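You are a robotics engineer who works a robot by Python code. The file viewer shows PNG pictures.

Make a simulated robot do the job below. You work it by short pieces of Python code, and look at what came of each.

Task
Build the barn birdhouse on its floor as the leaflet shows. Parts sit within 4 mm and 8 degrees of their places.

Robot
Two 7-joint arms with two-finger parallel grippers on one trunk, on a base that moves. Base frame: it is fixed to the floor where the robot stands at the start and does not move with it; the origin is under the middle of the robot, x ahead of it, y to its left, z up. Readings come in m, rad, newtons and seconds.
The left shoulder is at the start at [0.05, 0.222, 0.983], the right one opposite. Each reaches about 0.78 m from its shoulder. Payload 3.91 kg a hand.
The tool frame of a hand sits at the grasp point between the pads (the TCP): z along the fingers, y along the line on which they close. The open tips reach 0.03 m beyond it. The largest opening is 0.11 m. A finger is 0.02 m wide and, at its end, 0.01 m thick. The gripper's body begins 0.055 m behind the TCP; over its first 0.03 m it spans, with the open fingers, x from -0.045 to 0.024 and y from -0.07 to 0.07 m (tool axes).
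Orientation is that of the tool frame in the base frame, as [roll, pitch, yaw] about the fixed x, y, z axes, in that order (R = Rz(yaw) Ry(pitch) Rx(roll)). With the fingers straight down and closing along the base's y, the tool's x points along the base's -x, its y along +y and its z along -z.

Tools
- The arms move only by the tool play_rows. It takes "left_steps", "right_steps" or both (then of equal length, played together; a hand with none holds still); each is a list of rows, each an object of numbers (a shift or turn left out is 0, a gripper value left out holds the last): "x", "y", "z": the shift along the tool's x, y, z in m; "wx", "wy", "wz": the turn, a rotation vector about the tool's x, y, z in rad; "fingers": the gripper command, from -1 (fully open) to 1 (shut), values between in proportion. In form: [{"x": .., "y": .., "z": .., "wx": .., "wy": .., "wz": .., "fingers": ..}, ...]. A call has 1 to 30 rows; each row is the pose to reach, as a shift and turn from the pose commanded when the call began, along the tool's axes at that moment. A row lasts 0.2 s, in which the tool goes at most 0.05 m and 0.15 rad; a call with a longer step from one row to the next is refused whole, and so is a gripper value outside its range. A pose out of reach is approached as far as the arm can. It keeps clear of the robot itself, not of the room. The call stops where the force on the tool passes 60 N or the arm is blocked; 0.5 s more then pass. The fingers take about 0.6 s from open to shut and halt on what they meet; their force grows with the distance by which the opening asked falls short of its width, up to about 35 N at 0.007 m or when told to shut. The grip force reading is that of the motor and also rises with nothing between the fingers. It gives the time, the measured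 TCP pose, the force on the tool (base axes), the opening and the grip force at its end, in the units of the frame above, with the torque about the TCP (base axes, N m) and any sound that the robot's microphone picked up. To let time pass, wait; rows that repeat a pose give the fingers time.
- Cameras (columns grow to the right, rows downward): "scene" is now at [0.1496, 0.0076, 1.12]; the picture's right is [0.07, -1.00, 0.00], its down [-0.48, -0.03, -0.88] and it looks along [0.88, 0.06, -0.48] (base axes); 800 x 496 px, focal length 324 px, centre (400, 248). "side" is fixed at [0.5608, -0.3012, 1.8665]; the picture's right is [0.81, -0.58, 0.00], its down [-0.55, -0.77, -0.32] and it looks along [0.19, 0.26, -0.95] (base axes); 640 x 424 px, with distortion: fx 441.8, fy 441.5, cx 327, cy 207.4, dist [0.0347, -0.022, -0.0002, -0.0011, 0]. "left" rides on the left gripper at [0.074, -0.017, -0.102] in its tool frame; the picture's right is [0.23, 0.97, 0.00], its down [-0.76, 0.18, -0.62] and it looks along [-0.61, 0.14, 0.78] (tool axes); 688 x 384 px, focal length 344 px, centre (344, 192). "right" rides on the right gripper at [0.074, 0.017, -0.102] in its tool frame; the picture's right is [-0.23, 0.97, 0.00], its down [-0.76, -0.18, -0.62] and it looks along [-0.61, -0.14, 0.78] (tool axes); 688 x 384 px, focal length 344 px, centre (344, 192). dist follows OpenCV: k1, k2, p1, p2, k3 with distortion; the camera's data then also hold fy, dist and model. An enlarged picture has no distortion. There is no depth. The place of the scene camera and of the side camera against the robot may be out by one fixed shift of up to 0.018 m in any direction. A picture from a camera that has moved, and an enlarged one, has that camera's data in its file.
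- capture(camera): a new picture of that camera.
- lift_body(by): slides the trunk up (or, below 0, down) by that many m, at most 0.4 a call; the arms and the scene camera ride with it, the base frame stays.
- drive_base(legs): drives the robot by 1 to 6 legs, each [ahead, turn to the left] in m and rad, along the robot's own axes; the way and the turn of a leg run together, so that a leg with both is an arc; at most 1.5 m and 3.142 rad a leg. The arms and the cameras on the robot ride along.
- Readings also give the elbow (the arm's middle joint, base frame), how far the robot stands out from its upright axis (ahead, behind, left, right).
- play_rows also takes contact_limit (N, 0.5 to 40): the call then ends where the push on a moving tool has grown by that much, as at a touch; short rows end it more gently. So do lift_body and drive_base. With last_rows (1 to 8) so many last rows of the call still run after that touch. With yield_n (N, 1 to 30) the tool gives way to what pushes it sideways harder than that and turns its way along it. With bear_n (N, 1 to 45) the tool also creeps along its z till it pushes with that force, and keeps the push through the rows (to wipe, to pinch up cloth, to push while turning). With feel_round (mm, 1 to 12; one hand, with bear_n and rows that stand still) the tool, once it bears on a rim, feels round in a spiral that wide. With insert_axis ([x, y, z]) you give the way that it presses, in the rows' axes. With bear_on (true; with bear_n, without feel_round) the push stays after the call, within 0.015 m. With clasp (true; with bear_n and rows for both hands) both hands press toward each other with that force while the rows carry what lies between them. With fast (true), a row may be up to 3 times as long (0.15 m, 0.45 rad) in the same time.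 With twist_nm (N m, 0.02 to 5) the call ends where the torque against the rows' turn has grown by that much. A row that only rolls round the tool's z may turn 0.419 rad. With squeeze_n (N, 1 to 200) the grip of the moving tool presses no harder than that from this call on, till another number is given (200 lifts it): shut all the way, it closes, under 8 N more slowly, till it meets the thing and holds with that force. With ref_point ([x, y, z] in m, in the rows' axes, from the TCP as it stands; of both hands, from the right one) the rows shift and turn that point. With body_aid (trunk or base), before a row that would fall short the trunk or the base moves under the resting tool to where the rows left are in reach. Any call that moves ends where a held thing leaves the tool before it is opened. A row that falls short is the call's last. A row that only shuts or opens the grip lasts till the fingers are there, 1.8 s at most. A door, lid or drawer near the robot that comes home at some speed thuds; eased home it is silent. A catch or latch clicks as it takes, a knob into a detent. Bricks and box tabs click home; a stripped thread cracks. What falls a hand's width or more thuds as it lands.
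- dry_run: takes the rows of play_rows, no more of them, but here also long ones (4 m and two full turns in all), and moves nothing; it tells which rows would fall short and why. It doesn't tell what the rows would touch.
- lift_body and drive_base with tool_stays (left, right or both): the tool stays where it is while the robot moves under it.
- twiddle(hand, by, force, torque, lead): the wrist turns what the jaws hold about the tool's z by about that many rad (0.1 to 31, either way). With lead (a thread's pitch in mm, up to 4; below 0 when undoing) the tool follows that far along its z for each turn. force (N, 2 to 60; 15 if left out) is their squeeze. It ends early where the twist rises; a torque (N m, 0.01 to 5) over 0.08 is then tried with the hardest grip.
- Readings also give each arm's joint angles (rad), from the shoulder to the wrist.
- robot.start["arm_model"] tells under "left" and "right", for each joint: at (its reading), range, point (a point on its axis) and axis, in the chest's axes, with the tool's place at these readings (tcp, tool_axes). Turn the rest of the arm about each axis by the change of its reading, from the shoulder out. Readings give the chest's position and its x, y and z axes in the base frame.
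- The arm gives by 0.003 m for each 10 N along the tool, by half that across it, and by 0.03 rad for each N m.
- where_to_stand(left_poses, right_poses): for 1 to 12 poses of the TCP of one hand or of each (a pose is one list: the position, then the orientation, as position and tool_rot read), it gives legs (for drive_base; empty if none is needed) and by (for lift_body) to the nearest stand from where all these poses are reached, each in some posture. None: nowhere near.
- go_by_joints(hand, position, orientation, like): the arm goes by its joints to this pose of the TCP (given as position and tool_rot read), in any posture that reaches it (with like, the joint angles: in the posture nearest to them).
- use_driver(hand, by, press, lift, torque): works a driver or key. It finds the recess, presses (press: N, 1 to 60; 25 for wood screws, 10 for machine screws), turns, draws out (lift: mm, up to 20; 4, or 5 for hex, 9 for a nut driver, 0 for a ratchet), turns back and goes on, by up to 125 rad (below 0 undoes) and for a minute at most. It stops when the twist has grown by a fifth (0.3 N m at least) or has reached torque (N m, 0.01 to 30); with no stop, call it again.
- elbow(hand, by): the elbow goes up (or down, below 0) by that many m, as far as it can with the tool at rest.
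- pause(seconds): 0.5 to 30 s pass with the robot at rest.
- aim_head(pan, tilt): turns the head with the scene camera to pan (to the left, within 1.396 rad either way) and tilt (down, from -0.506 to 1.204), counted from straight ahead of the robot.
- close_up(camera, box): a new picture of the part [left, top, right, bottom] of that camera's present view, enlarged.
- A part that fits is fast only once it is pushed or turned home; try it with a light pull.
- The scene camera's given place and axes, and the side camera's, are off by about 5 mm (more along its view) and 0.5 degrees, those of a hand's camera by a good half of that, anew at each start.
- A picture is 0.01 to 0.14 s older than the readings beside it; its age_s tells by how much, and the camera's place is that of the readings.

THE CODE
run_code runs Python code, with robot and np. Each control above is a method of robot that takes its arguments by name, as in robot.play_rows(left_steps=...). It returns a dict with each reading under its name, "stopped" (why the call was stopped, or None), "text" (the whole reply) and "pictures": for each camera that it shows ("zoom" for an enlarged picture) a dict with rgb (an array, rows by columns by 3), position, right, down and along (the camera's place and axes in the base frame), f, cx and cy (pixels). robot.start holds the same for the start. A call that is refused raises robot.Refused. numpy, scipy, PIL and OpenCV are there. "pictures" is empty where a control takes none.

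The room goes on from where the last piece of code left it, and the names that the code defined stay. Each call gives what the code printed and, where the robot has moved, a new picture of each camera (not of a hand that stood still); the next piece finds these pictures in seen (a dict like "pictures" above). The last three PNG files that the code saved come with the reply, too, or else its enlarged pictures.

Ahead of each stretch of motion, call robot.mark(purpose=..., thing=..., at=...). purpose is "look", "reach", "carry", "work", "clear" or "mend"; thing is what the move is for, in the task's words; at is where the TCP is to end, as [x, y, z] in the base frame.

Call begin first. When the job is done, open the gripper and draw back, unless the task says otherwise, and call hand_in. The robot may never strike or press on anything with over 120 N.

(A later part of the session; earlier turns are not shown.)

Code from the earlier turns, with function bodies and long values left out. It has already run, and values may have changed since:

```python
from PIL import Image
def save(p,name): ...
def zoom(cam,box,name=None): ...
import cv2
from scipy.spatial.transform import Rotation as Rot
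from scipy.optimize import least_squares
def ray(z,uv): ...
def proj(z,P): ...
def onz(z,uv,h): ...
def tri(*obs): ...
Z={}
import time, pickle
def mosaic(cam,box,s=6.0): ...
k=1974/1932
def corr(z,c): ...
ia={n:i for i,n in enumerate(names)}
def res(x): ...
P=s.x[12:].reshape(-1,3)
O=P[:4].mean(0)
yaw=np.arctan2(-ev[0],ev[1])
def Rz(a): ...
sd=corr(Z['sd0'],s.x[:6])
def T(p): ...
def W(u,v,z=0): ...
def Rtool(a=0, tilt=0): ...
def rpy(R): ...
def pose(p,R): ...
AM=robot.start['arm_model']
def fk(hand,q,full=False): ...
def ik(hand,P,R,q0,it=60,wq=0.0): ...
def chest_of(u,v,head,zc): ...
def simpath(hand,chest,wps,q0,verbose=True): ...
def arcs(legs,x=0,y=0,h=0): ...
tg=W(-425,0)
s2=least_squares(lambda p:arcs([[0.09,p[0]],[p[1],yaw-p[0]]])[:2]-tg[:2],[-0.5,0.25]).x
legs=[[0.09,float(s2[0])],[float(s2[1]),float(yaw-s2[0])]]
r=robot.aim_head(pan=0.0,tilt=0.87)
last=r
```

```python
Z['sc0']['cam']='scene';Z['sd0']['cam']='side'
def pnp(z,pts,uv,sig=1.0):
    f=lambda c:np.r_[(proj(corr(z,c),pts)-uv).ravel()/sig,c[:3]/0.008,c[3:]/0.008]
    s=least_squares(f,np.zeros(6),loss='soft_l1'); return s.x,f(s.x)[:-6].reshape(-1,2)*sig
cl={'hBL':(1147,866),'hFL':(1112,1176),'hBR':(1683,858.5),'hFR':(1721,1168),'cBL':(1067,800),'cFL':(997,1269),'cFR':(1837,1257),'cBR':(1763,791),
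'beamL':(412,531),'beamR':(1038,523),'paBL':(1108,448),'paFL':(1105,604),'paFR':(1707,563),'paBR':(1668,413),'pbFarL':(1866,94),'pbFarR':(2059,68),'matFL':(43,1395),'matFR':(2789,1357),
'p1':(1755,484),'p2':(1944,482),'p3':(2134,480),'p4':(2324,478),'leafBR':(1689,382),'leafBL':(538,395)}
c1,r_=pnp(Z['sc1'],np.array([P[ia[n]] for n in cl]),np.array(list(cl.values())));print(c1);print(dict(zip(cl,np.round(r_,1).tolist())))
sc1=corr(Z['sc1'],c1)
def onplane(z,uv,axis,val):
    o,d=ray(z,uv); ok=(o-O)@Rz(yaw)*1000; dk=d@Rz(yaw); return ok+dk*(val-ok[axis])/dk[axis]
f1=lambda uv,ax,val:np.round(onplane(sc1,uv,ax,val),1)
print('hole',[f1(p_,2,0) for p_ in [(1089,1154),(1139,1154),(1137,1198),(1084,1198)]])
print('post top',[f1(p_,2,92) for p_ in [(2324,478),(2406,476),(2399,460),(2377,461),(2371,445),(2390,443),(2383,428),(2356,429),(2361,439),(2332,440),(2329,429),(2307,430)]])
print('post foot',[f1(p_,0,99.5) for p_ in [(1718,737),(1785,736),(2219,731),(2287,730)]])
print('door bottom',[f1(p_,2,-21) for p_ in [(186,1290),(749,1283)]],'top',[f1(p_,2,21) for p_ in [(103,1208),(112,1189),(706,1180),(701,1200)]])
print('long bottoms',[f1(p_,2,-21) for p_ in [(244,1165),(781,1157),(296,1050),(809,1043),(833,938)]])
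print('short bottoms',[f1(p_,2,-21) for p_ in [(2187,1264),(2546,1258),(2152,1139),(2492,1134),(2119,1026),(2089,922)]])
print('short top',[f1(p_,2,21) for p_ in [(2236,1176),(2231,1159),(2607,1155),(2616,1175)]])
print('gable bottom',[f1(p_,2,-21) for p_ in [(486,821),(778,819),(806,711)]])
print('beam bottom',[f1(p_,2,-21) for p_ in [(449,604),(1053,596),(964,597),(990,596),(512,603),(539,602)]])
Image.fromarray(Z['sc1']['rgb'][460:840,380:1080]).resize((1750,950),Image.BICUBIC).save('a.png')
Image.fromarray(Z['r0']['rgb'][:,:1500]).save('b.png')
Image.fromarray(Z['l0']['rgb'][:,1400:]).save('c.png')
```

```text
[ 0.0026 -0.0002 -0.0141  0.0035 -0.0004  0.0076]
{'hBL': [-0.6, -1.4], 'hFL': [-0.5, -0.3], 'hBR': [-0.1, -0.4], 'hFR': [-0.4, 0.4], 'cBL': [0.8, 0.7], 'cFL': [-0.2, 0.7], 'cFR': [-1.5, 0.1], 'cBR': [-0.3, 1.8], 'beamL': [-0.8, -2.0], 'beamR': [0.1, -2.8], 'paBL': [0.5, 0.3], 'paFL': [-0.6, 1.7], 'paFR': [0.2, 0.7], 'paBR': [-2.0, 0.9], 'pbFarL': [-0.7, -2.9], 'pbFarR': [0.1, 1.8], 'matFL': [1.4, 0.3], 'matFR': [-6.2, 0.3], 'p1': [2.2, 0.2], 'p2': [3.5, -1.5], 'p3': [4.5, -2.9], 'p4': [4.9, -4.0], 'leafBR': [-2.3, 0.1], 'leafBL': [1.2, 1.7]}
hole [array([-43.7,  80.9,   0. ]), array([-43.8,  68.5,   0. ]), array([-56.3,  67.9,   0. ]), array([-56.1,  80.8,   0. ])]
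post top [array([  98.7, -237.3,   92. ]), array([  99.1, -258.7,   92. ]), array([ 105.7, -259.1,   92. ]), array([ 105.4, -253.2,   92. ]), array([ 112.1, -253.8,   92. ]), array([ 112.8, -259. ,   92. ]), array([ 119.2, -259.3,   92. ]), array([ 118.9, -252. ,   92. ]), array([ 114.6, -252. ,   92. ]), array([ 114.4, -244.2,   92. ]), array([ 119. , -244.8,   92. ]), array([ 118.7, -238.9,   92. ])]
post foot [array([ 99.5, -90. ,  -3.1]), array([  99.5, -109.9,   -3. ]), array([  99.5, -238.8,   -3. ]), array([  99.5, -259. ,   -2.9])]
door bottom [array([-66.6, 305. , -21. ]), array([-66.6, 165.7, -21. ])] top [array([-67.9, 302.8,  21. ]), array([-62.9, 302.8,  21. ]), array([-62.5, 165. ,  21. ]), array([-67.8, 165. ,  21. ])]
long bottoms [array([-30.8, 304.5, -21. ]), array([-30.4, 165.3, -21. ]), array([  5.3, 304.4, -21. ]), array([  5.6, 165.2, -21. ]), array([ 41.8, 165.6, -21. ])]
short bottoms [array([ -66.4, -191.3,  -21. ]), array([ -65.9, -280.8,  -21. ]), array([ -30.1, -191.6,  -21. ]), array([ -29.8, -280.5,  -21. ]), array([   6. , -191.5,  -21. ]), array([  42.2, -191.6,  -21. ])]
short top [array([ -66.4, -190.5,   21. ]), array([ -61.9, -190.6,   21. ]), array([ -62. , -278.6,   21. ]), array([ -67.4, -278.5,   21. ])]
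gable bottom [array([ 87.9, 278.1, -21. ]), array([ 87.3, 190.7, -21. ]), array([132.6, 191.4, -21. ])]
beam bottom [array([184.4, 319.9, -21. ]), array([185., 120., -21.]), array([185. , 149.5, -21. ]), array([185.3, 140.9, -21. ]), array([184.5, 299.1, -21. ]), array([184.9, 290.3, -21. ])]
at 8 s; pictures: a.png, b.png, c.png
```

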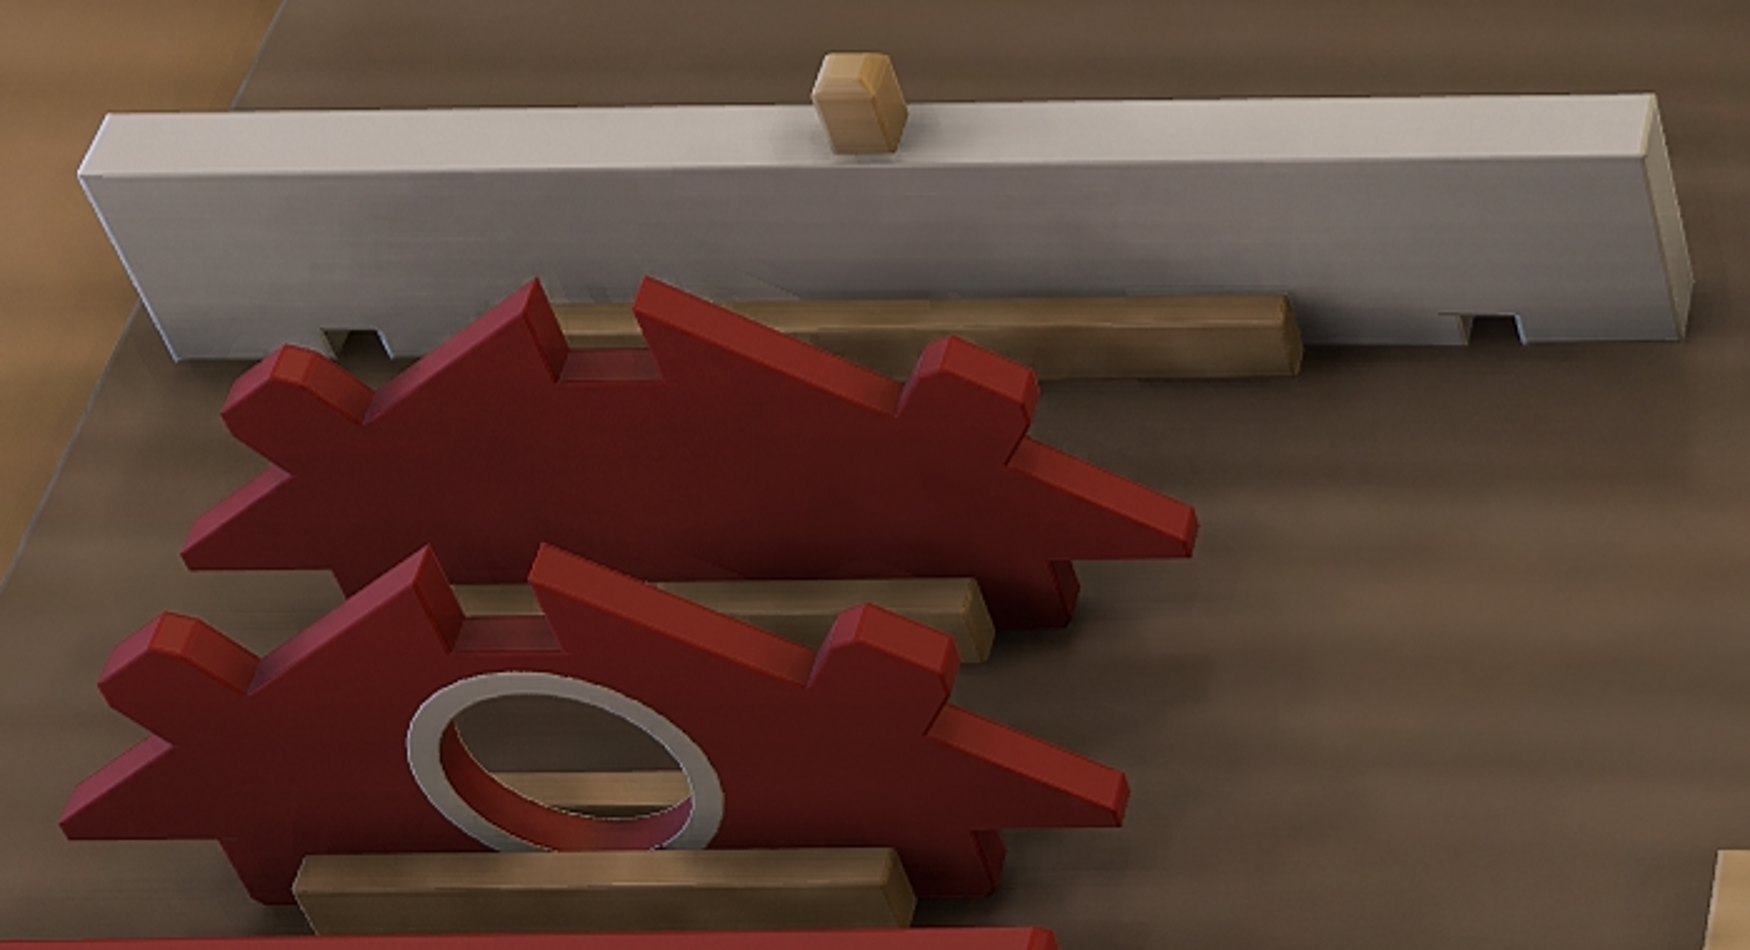

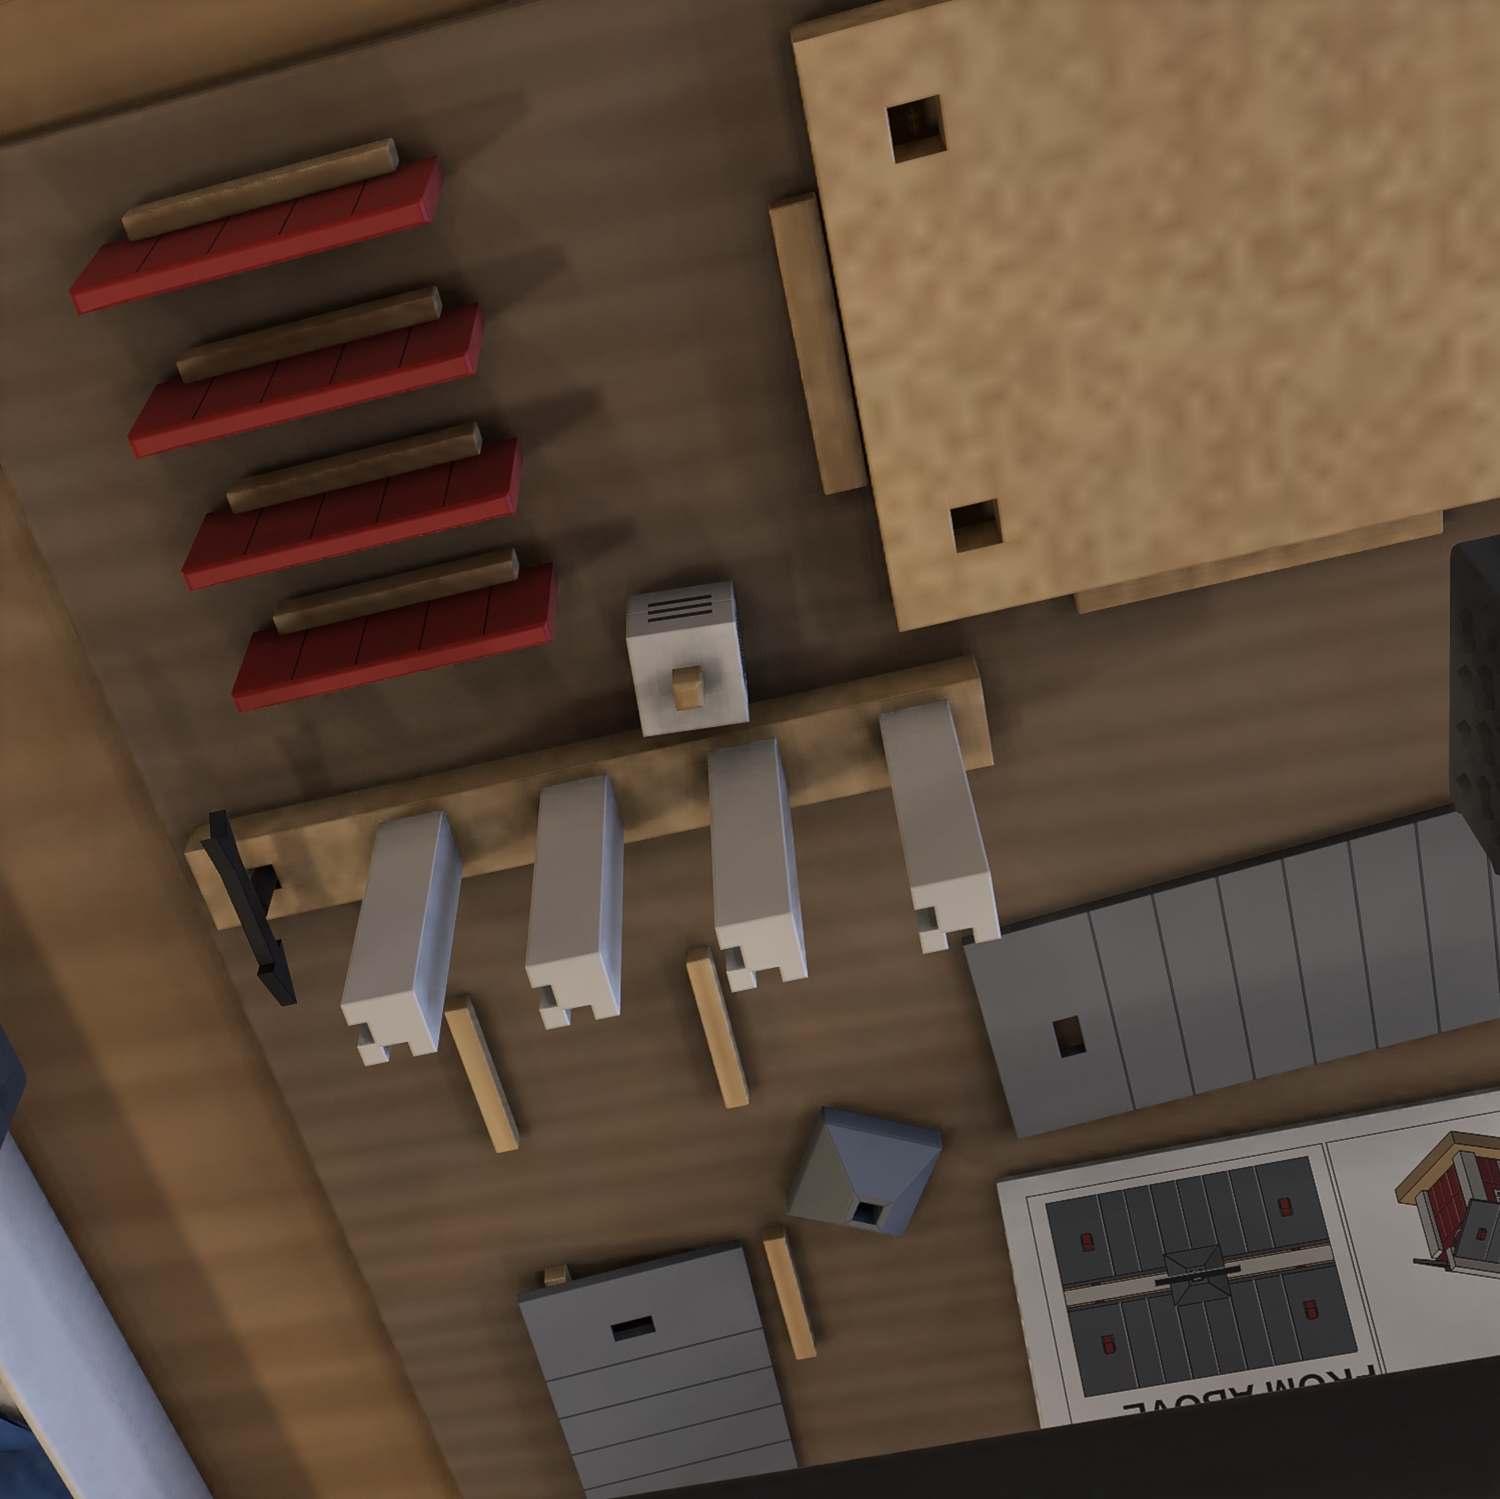

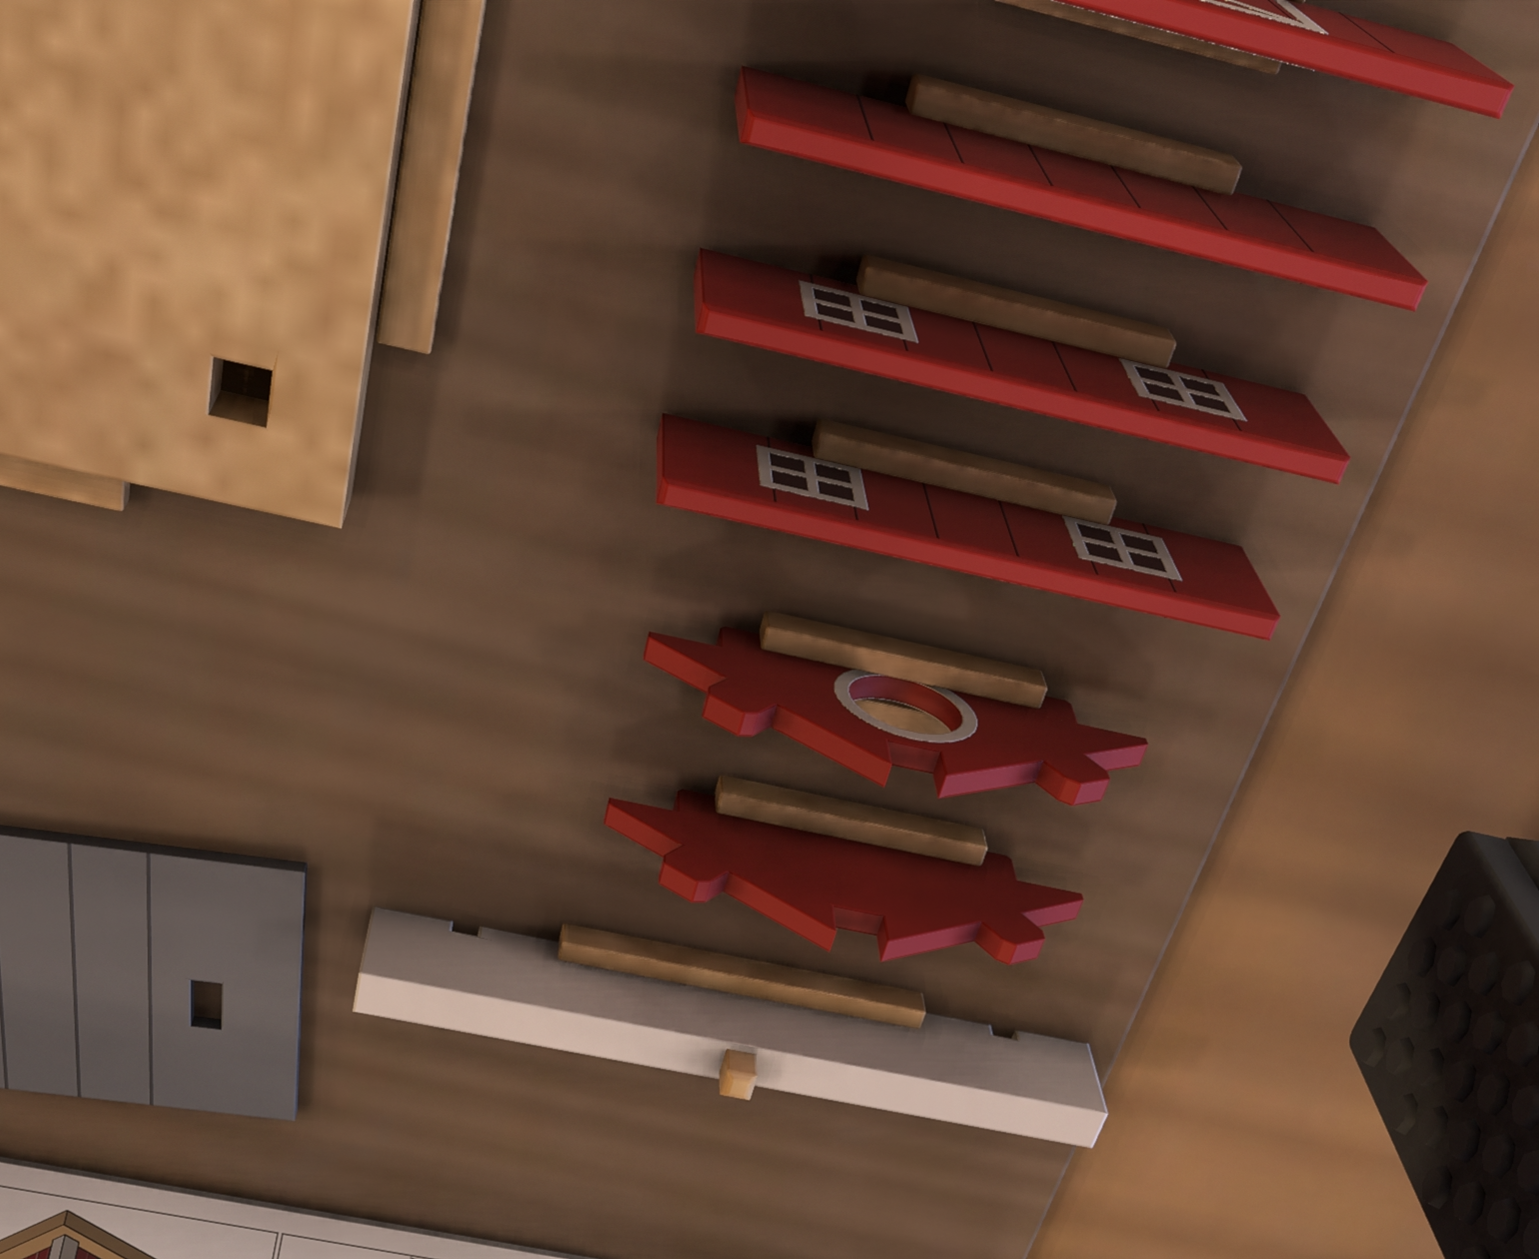

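```python
g=lambda p:(380+p[0]/2.5,460+p[1]/2.5)
gp=[(258,905),(219,839),(68,839),(59,825),(175,745),(108,700),(98,685),(140,641),(168,641),(249,693),(413,581),(453,652),(568,651),(528,580),(808,686),(840,640),(858,634),(940,671),(945,690),(926,735),(1117,806),(1120,827),(971,831),(991,880),(988,897)]
print('gable',[tuple(f1(g(p_),0,87.5)[1:]) for p_ in gp])
print('gable ring',[tuple(f1(g(p_),0,87.5)[1:]) for p_ in [(406,745),(724,800),(535,671)]])
print('beam',[tuple(f1(g(p_),0,184.7)[1:]) for p_ in [(78,177),(1643,158),(1683,340),(1526,342),(1515,316),(1440,316),(1462,344),(177,360),(320,329),(380,329)]])
print('beam top',[f1(g(p_),2,14) for p_ in [(78,177),(1643,158),(1655,94),(106,114),(835,154),(895,153)]])
r0c={'hFR':(916,129),'hBR':(976,525),'cFR':(792,42),'cBR':(900,631),'p1':(988,872),'p2':(789,913),'p3':(600,953),'p4':(414,990),'paFR':(964,946),'paBR':(1019,1137),'leafBR':(997,1183)}
c2,r_=pnp(Z['r0'],np.array([P[ia[n]] for n in r0c]),np.array(list(r0c.values())));print(c2);print(dict(zip(r0c,np.round(r_,1).tolist())))
r0=corr(Z['r0'],c2)
l0c={'hBL':(1641,392),'cBL':(1742,527),'beamL':(2507,1114),'beamR':(1759,972),'paFL':(1705,872),'paBL':(1696,1119)}
c3,r_=pnp(Z['l0'],np.array([P[ia[n]] for n in l0c]),np.array(list(l0c.values())));print(c3);print(dict(zip(l0c,np.round(r_,1).tolist())))
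l0=corr(Z['l0'],c3)
S=lambda p:np.array(p)*k
def tt(*o):
    p_,e=tri(*o); return T(p_),e
print('cupola top',tt((sc1,(1921,817)),(r0,(736,622)),(sd,S((1008,1352)))),tt((sc1,(2036,820)),(r0,(627,637))),tt((sc1,(1918,739)),(r0,(749,721)),(sd,S((1061,1303)))),tt((sc1,(2024,742)),(r0,(643,736)),(sd,S((1110,1351)))))
print('cupola peg top',tt((sc1,(1984,753)),(r0,(690,697)),(sd,S((1064,1345)))))
print('cap hole',tt((sc1,(1823,357)),(r0,(868,1213)),(sd,S((1323,1006)))))
print('cap corners',tt((sc1,(1740,414)),(r0,(942,1142))),tt((sc1,(1852,446)),(r0,(824,1118))),tt((sc1,(1892,383)),(r0,(789,1213))))
print('panelB',tt((sc1,(1935,366)),(r0,(742,1248)),(sd,S((1426,1054)))),tt((sc1,(2163,343)),(r0,(520,1303)),(sd,S((1575,1160)))))
print('panelB holes',tt((sc1,(2049,313)),(r0,(633,1328)),(sd,S((1541,1075)))),tt((sc1,(1982,107)),(sd,S((1737,858)))))
print('panelA holes',tt((sc1,(1179,509)),(l0,(1606,1004)),(sd,S((866,808)))),tt((sc1,(1613,480)),(r0,(1070,1036)),(sd,S((1128,983)))))
print('vane tip',tt((sc1,(2402,580)),(r0,(289,1003)),(sd,S((1428,1438)))),'tail',tt((sc1,(2487,712)),(r0,(209,840))))
Image.fromarray(Z['sc0']['rgb'][610:760,1600:1760]).resize((960,900),Image.BICUBIC).point(lambda v:min(255,int(255*(v/255)**0.6))).save('a.png')
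```

```text
gable [(np.float64(278.8), np.float64(-21.0)), (np.float64(279.0), np.float64(-9.3)), (np.float64(296.6), np.float64(-9.0)), (np.float64(296.6), np.float64(-6.5)), (np.float64(277.8), np.float64(6.8)), (np.float64(282.5), np.float64(14.4)), (np.float64(282.6), np.float64(16.9)), (np.float64(275.1), np.float64(23.9)), (np.float64(271.9), np.float64(23.8)), (np.float64(266.1), np.float64(15.3)), (np.float64(241.2), np.float64(32.8)), (np.float64(240.7), np.float64(21.5)), (np.float64(227.7), np.float64(21.5)), (np.float64(228.4), np.float64(32.7)), (np.float64(202.4), np.float64(15.4)), (np.float64(196.7), np.float64(22.7)), (np.float64(194.4), np.float64(23.6)), (np.float64(186.8), np.float64(17.5)), (np.float64(187.1), np.float64(14.4)), (np.float64(191.3), np.float64(7.1)), (np.float64(172.3), np.float64(-5.4)), (np.float64(172.9), np.float64(-9.0)), (np.float64(190.5), np.float64(-9.4)), (np.float64(190.5), np.float64(-18.1)), (np.float64(191.6), np.float64(-21.1))]
gable ring [(np.float64(251.4), np.float64(6.4)), (np.float64(217.8), np.float64(-3.5)), (np.float64(232.5), np.float64(18.3))]
beam [(np.float64(319.8), np.float64(10.0)), (np.float64(120.1), np.float64(10.2)), (np.float64(119.9), np.float64(-20.8)), (np.float64(140.7), np.float64(-20.8)), (np.float64(141.3), np.float64(-16.2)), (np.float64(151.2), np.float64(-16.1)), (np.float64(149.2), np.float64(-21.0)), (np.float64(319.5), np.float64(-21.3)), (np.float64(298.7), np.float64(-16.1)), (np.float64(290.8), np.float64(-16.2))]
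beam top [array([179.9, 316.6,  14. ]), array([180.2, 118.9,  14. ]), array([192.8, 119. ,  14. ]), array([192.3, 317.1,  14. ]), array([182.7, 221.7,  14. ]), array([182.8, 214.1,  14. ])]
[ 0.0036  0.0082 -0.0079 -0.0014 -0.0038  0.0018]
{'hFR': [0.1, -0.8], 'hBR': [0.5, 0.9], 'cFR': [1.4, 0.8], 'cBR': [-1.9, -1.2], 'p1': [-1.7, -0.9], 'p2': [1.4, 0.1], 'p3': [-0.5, -0.1], 'p4': [-0.1, 2.6], 'paFR': [-0.4, -1.0], 'paBR': [-0.5, 0.1], 'leafBR': [2.0, 0.4]}
[ 0.0026  0.0114 -0.0029  0.0049 -0.0048 -0.0039]
{'hBL': [0.6, 1.5], 'cBL': [-0.4, -0.5], 'beamL': [0.7, -0.4], 'beamR': [-0.8, 2.1], 'paFL': [0.7, -2.7], 'paBL': [-1.3, -0.1]}
cupola top (array([  56.3, -141.7,    8.7]), [1.03, 1.23, 1.51]) (array([  54.4, -171.9,    9.5]), [0.16, 0.16]) (array([  87.4, -145.2,    7.9]), [0.16, 0.22, 0.06]) (array([  84.3, -174.8,    9.4]), [0.17, 0.06, 0.12])
cupola peg top (array([  70.6, -158.7,   19.4]), [0.06, 0.6, 0.56])
cap hole (array([ 274.4, -144.1,    6.5]), [0.02, 0.13, 0.12])
cap corners (array([ 262.8, -115.6,   -9. ]), [0.25, 0.25]) (array([ 242.7, -152. ,   -8. ]), [0.24, 0.24]) (array([ 282. , -172.2,  -10.3]), [0.29, 0.29])
panelB (array([ 297.2, -191.6,  -14.1]), [0.19, 0.25, 0.15]) (array([ 296.1, -272.2,   -4.5]), [0.05, 0.05, 0.01])
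panelB holes (array([ 320.6, -236.9,   -8. ]), [0.08, 0.25, 0.17]) (array([ 469.4, -240.3,   -7.4]), [0.03, 0.03])
panelA holes (array([219.8,  79.9, -13.3]), [0.17, 0.18, 0.06]) (array([232.9, -68.6, -13.6]), [0.11, 0.29, 0.34])
vane tip (array([ 141.7, -299.2,   18. ]), [0.13, 0.37, 0.4]) tail (array([  79. , -299.6,   24.9]), [0.19, 0.19])
at 8 s; pictures: a.png
```

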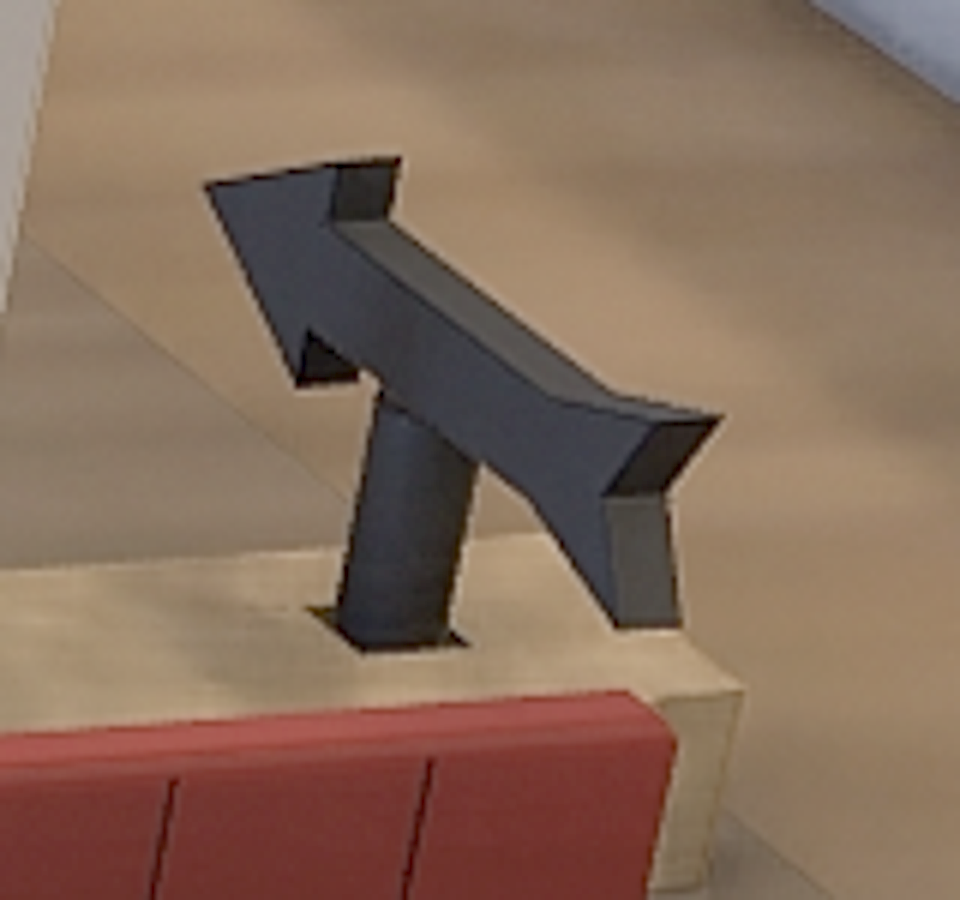

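```python
src=r'''
from scipy.spatial import ConvexHull
from scipy.ndimage import map_coordinates, gaussian_filter
def extr(poly,h0,h1,mode='z'):
    poly=np.array(poly,float); n=len(poly)
    V=np.r_[np.c_[poly,np.full(n,h0)],np.c_[poly,np.full(n,h1)]]
    if mode=='x': V=V[:,[2,0,1]]     # poly in (y,z), extruded along x
    F=[list(range(n))[::-1],list(range(n,2*n))]+[[i,(i+1)%n,n+(i+1)%n,n+i] for i in range(n)]
    return V,F
def rect(a,b,cx=0,cy=0): return [(cx-a/2,cy-b/2),(cx+a/2,cy-b/2),(cx+a/2,cy+b/2),(cx-a/2,cy+b/2)]
def loft(rs):
    V=np.concatenate([np.c_[rect(a,b),np.full(4,z)] for a,b,z in rs]); m=len(rs)
    F=[[3,2,1,0],[4*m-4,4*m-3,4*m-2,4*m-1]]+[[4*k+i,4*k+(i+1)%4,4*k+4+(i+1)%4,4*k+4+i] for k in range(m-1) for i in range(4)]
    return V,F
def flat(poly,z): return np.c_[np.array(poly,float),np.full(len(poly),z)],[list(range(len(poly)))]
_cb=None
def cbox(a,b,h,c):
    global _cb
    V=[]
    for sx in(-1,1):
        for sy in(-1,1):
            for sz in(-1,1):
                for k in range(3):
                    v=np.array([a/2-c,b/2-c,h/2-c]); v[k]+=c; V.append(v*[sx,sy,sz])
    V=np.array(V)+[0,0,h/2]
    if _cb is None:
        H=ConvexHull(V); eq=np.unique(np.round(H.equations,4),axis=0); _cb=[]
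        for e in eq:
            idx=np.where(np.abs(V@e[:3]+e[3])<0.03)[0]; c0=V[idx].mean(0); x=V[idx[0]]-c0; y=np.cross(e[:3],x)
            _cb.append(list(idx[np.argsort(np.arctan2((V[idx]-c0)@y,(V[idx]-c0)@x))]))
    return V,_cb
def gprof(S):
    t=np.radians(S['slope']); d=np.array([np.cos(t),-np.sin(t)]); n=np.array([np.sin(t),np.cos(t)])
    a=np.array([S['gnw']/2,S['gtop']]); pc=a+d*S['gpeg']; w=S['gpw']/2; h=S['gph']; c=2.0
    e=a+d*(S['gw']/2-a[0])/d[0]
    R=[(S['gtw']/2-1.5,0),(S['gtw']/2,1.5),(S['gtw']/2,S['gth']),(S['gw']/2,S['gth']),e,pc+d*w,pc+d*w+n*(h-c),pc+d*(w-c)+n*h,pc-d*(w-c)+n*h,pc-d*w+n*(h-c),pc-d*w,a,(a[0],S['gnz'])]
    R=np.array(R,float); return np.r_[R,(R*[-1,1])[::-1]]
def shape(kind,S):
    # list of (V,F,flag): flag 0 all edges, 1 silhouette only, 2 occluder only, 3 edges only
    if kind=='floor':
        return [extr(rect(S['fu'],S['fv']),-18,0)+(0,)]+[flat(rect(S['hole'],S['hole'],a,b),0.02)+(3,) for a in(-50,50) for b in(-75,75)]
    if kind=='post':
        w=S['pw']/2;g=S['gr']/2;d=w-S['gd']
        return [extr([(-w,-w),(-g,-w),(-g,-d),(g,-d),(g,-w),(w,-w),(w,-g),(d,-g),(d,g),(w,g),(w,w),(-w,w)],0,S['ph'])+(0,),loft([(S['peg']-2*S['pegc'],)*2+(-S['pegl'],),(S['peg'],)*2+(S['pegc']-S['pegl'],),(S['peg'],)*2+(0,)])+(0,)]
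    if kind=='long': return [cbox(S['bt'],S['ll'],S['bh'],S['bc'])+(1,)]
    if kind=='short': return [cbox(S['bt'],S['sl'],S['bh'],S['bc'])+(1,)]
    if kind=='gable': return [extr(gprof(S),-S['gt']/2,S['gt']/2,'x')+(0,)]
    if kind=='beam':
        L=S['bl']/2;n=S['bn']/2;d=S['bnd'];h=S['beh']
        return [extr([(-L,0),(-75-n,0),(-75-n,d),(-75+n,d),(-75+n,0),(75-n,0),(75-n,d),(75+n,d),(75+n,0),(L,0),(L,h),(-L,h)],-S['bw']/2,S['bw']/2,'x')+(0,),loft([(S['sp'],S['sp'],h),(S['sp'],S['sp'],h+S['sph']-1.2),(S['sp']-2.4,S['sp']-2.4,h+S['sph'])])+(1,)]
    if kind=='panel':
        return [extr(rect(S['rw'],S['rl']),0,S['rt'])+(0,)]+[flat(rect(S['rhu'],S['rhv'],S['rho'],b),S['rt']+0.02)+(3,) for b in(-75,75)]
    if kind=='cupola':
        h=S['ch'];return [extr(rect(S['cw'],S['cw']),0,h)+(0,),loft([(S['sp'],S['sp'],h),(S['sp'],S['sp'],h+S['sph']-1.2),(S['sp']-2.4,S['sp']-2.4,h+S['sph'])])+(1,)]
    if kind=='cap': return [loft([(S['kw'],S['kw'],0),(S['kw'],S['kw'],S['kh0']),(S['kt'],S['kt'],S['kh'])])+(0,),flat(rect(S['khole'],S['khole']),S['kh']+0.02)+(3,)]
    if kind=='vane':
        L=S['vl']/2;a=S['va'];b=S['vb']; t=S['vt']/2
        R=[(L,0),(L-S['vh'],b),(L-S['vh'],a),(-L+S['vtl'],a),(-L,S['vtb'])]; R=np.array(R+[(-L+S['vn'],0)]+[(x,-y) for x,y in R[:0:-1]])
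        ang=np.arange(16)*np.pi/8
        return [extr(R,-t,t,'x')+(0,),extr(np.c_[np.cos(ang),np.sin(ang)]*S['vr'],-S['vs'],-a)+(1,)]
    if kind.startswith('box'):
        a,b,h=map(float,kind.split('_')[1:]); return [extr(rect(a,b),0,h)+(2,)]
def poseRt(p): return cv2.Rodrigues(np.radians([p[4],p[5],0.]))[0]@cv2.Rodrigues(np.radians([0,0.,p[3]]))[0],np.array(p[:3],float)
def Rtpose(R,t):
    z=R[:,2]; ax=np.cross([0,0,1.],z); s=np.linalg.norm(ax); rv=ax/s*np.arctan2(s,z[2]) if s>1e-9 else np.zeros(3)
    M=cv2.Rodrigues(rv)[0].T@R; return np.r_[t,np.degrees(np.arctan2(M[1,0],M[0,0])),np.degrees(rv[:2])]
def placed(kind,p,S):
    R,t=poseRt(p); return [(V@R.T+t,F,fl) for V,F,fl in shape(kind,S)]
def fnormal(Vf):
    n=np.cross(Vf,np.roll(Vf,-1,0)).sum(0); return n/(np.linalg.norm(n)+1e-12)
def occluded(c,Pts,meshes,eps=0.6):
    D=Pts-c; L=np.linalg.norm(D,axis=1); D=D/L[:,None]; occ=np.zeros(len(Pts),bool)
    for V,F,fl in meshes:
        if fl==3: continue
        m=V.mean(0); rad=np.linalg.norm(V-m,axis=1).max()
        cand=np.where(~occ&(np.linalg.norm(np.cross(D,m-c),axis=1)<rad+1))[0]
        if not len(cand): continue
        for f in F:
            Vf=V[f]; n=fnormal(Vf); den=D[cand]@n
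            t=((Vf[0]-c)@n)/np.where(np.abs(den)<1e-9,1e-9,den); ok=(t>0)&(t<L[cand]-eps)
            if not ok.any(): continue
            ii=cand[ok]; X=c+D[ii]*t[ok,None]; ax=[i for i in range(3) if i!=np.argmax(np.abs(n))]
            x,y=X[:,ax[0]],X[:,ax[1]]; A=Vf[:,ax]; B=np.roll(A,-1,0); ins=np.zeros(len(ii),bool)
            for a,b in zip(A,B):
                if a[1]!=b[1]: ins^=((a[1]>y)!=(b[1]>y))&(x<(b[0]-a[0])*(y-a[1])/(b[1]-a[1])+a[0])
            occ[ii[ins]]=True
    return occ
def medges(V,F,fl,c):
    E={}
    for f in F:
        s=fnormal(V[f])@(c-V[f[0]])>0
        for i,j in zip(f,f[1:]+f[:1]): E.setdefault((min(i,j),max(i,j)),[]).append(s)
    return [e for e,s in E.items() if fl!=1 or (len(s)==2 and s[0]!=s[1])]
def samples(z,objs,S,use=None,step=14,extra=[]):
    # z: camera in kit frame (mm). returns list of (obj,mesh,i,j,t), points
    c=z['position']; M={n:placed(k,p,S) for n,(k,p) in objs.items()}; ids=[];Pts=[];Dirs=[]
    H,Wd=z['rgb'].shape[:2]
    for n,ms in M.items():
        if use is not None and n not in use: continue
        for mi,(V,F,fl) in enumerate(ms):
            if fl==2 or ((V-c)@z['along']).min()<10: continue
            uv=proj(z,V)
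            if uv[:,0].max()<0 or uv[:,1].max()<0 or uv[:,0].min()>Wd or uv[:,1].min()>H: continue
            for i,j in medges(V,F,fl,c):
                l=np.linalg.norm(uv[i]-uv[j])
                if l<10: continue
                m=int(min(max(2,l/step),6+l/step/3)); ts=(np.arange(m)+0.5)/m; ts=(4+ts*(l-8))/l
                for t in ts: ids.append((n,mi,i,j,t)); Pts.append(V[i]+(V[j]-V[i])*t); Dirs.append(V[j]-V[i])
    if not ids: return [],np.zeros((0,3)),np.zeros((0,3))
    Pts=np.array(Pts);Dirs=np.array(Dirs); uv=proj(z,Pts)
    ok=(uv[:,0]>8)&(uv[:,1]>8)&(uv[:,0]<Wd-8)&(uv[:,1]<H-8)
    ok[ok]&=~occluded(c,Pts[ok],[m for ms in M.values() for m in ms]+extra)
    for poly in z.get('mask',[]):
        pl=np.array(poly,np.float32); ok&=np.array([cv2.pointPolygonTest(pl,(float(a),float(b)),False)<0 for a,b in uv])
    return [ids[i] for i in np.where(ok)[0]],Pts[ok],Dirs[ok]
def findedges(z,Pts,Dirs,rad,thr=2.0):
    uv=proj(z,Pts); d=proj(z,Pts+Dirs/np.linalg.norm(Dirs,axis=1)[:,None]*0.1)-uv; d/=np.linalg.norm(d,axis=1)[:,None]; n=np.c_[-d[:,1],d[:,0]]
    s=np.arange(-rad-3,rad+3.01,0.5); a=np.arange(-3,3.1,1.5)
    X=uv[:,None,None,:]+n[:,None,None,:]*s[None,:,None,None]+d[:,None,None,:]*a[None,None,:,None]-0.5
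    I=np.stack([map_coordinates(z['rgb'][...,k],[X[...,1],X[...,0]],order=1,mode='nearest',output=np.float32).mean(2) for k in range(3)],-1)
    G=np.linalg.norm(gaussian_filter(I,(0,1.6,0),order=(0,1,0)),axis=-1)*2
    pk=np.zeros_like(G,bool); pk[:,1:-1]=(G[:,1:-1]>G[:,:-2])&(G[:,1:-1]>=G[:,2:]); pk&=(np.abs(s)<=rad)[None]
    sc=np.where(pk,np.sqrt(G)*np.exp(-0.5*(s/(0.7*rad))**2),0); b=sc.argmax(1); r=np.arange(len(b)); b=np.clip(b,1,len(s)-2)
    g0,g1,g2=G[r,b-1],G[r,b],G[r,b+1]; off=s[b]+0.25*(g0-g2)/np.minimum(g0-2*g1+g2,-1e-6)
    ok=(sc.max(1)>0)&(g1>thr)
    return uv+n*off[:,None],n,ok,off
def overlay(z,objs,S,box=None,scale=1,name='a.png',use=None,extra=[],gam=1.0,pts=None,ret=False):
    ids,Pts,Dirs=samples(z,objs,S,use,step=3.5/scale,extra=extra); H,Wd=z['rgb'].shape[:2]
    if box is None: box=(0,0,Wd,H)
    l,t,r,b=[int(v) for v in box]; l=max(l,0);t=max(t,0);r=min(r,Wd);b=min(b,H)
    im=cv2.resize((255*(z['rgb'][t:b,l:r]/255.)**gam).astype(np.uint8),None,fx=scale,fy=scale,interpolation=cv2.INTER_CUBIC if scale>=1 else cv2.INTER_AREA)
    if len(Pts):
        for u,v in (proj(z,Pts)-[l,t])*scale-0.5: cv2.circle(im,(int(u*8),int(v*8)),6,(0,255,0),-1,cv2.LINE_AA,3)
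    if pts is not None:
        for u,v in (proj(z,pts)-[l,t])*scale-0.5: cv2.circle(im,(int(u*8),int(v*8)),20,(0,255,255),-1,cv2.LINE_AA,3)
    if ret: return im
    Image.fromarray(im).save(name)
'''
open('model.py','w').write(src); exec(src)
SH=dict(fu=150,fv=200,hole=12.6,pw=20,gr=7.2,gd=5.5,ph=96,peg=12,pegc=1.5,pegl=14,bt=6,ll=139.5,sl=89.5,bh=42,bc=0.8,
 slope=35,gnw=12.8,gtop=53.8,gpeg=38,gpw=13.5,gph=11.5,gw=124,gtw=89,gth=12,gnz=42.5,gt=6,bl=200,bn=8.6,bnd=5,beh=31,bw=12,sp=8,sph=10,
 rw=81,rl=200,rt=6,rhu=16,rhv=9,rho=4.6,ch=30,cw=30,kw=42,kh0=10,kt=13,kh=27,khole=8.5,vl=63,va=3.5,vb=9,vt=5,vh=14,vtl=12,vtb=8,vn=6,vr=3.5,vs=34)
OB={'floor':['floor',[0,0,0,0,0,0]]}
for i in range(4):
    OB['post%d'%(i+1)]=['post',[109.5,-99.8-49.8*i,-3,0,0,0]]
    OB['long%d'%(i+1)]=['long',[-63.6+36*i,235,-21,0,0,0]]
    OB['short%d'%(i+1)]=['short',[-63.4+36*i,-235.8,-21,0,0,0]]
OB.update(gableH=['gable',[90.5,234.5,-21,0,0,0]],gableP=['gable',[135.5,234.8,-21,0,0,0]],beam=['beam',[190.7,219.8,-21,0,0,0]],
 panelA=['panel',[222,5.3,-20.5,5,0,0]],panelB=['panel',[395.5,-234,-15,-91.2,-6.8,0]],cupola=['cupola',[70.7,-158.4,-21,-5.5,0,0]],cap=['cap',[273.5,-143.5,-21,-28,0,0]],vane=['vane',[110,-301,18,-90,0,0]],
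 holder=['box_30_232_18',[109.5,-196,-21,0,0,0]])
for i in range(4):
    OB['rl%d'%i]=['box_6_70_9',[-70.2+36*i,235,-21,0,0,0]]; OB['rs%d'%i]=['box_6_72_9',[-70.2+36*i,-235.8,-21,0,0,0]]
OB.update(rg0=['box_6_72_9',[84,234.5,-21,0,0,0]],rg1=['box_6_72_9',[129,234.5,-21,0,0,0]],rb=['box_6_102_9',[181,220,-21,0,0,0]],
  rf0=['box_10_100_10',[-80.5,0,-21,0,0,0]],rf1=['box_10_100_10',[80.5,0,-21,0,0,0]],rf2=['box_76_10_10',[0,105.5,-21,0,0,0]],rf3=['box_76_10_10',[0,-105.5,-21,0,0,0]])
for n in OB: OB[n][1]=np.array(OB[n][1],float)
def toK(z,fr=None):
    O_,y_=(O,yaw) if fr is None else fr
    o=dict(z); R=Rz(y_); o['position']=(np.array(z['position'])-O_)@R*1000
    for k_ in['right','down','along']: o[k_]=np.array(z[k_])@R
    return o
t0=time.time(); overlay(toK(sc1),OB,SH,(0,380,1500,1340),name='a.png'); overlay(toK(sc1),OB,SH,(1400,40,2700,1340),name='b.png'); print(time.time()-t0)
```

```text
3.4044485092163086
at 8 s; pictures: a.png, b.png
```

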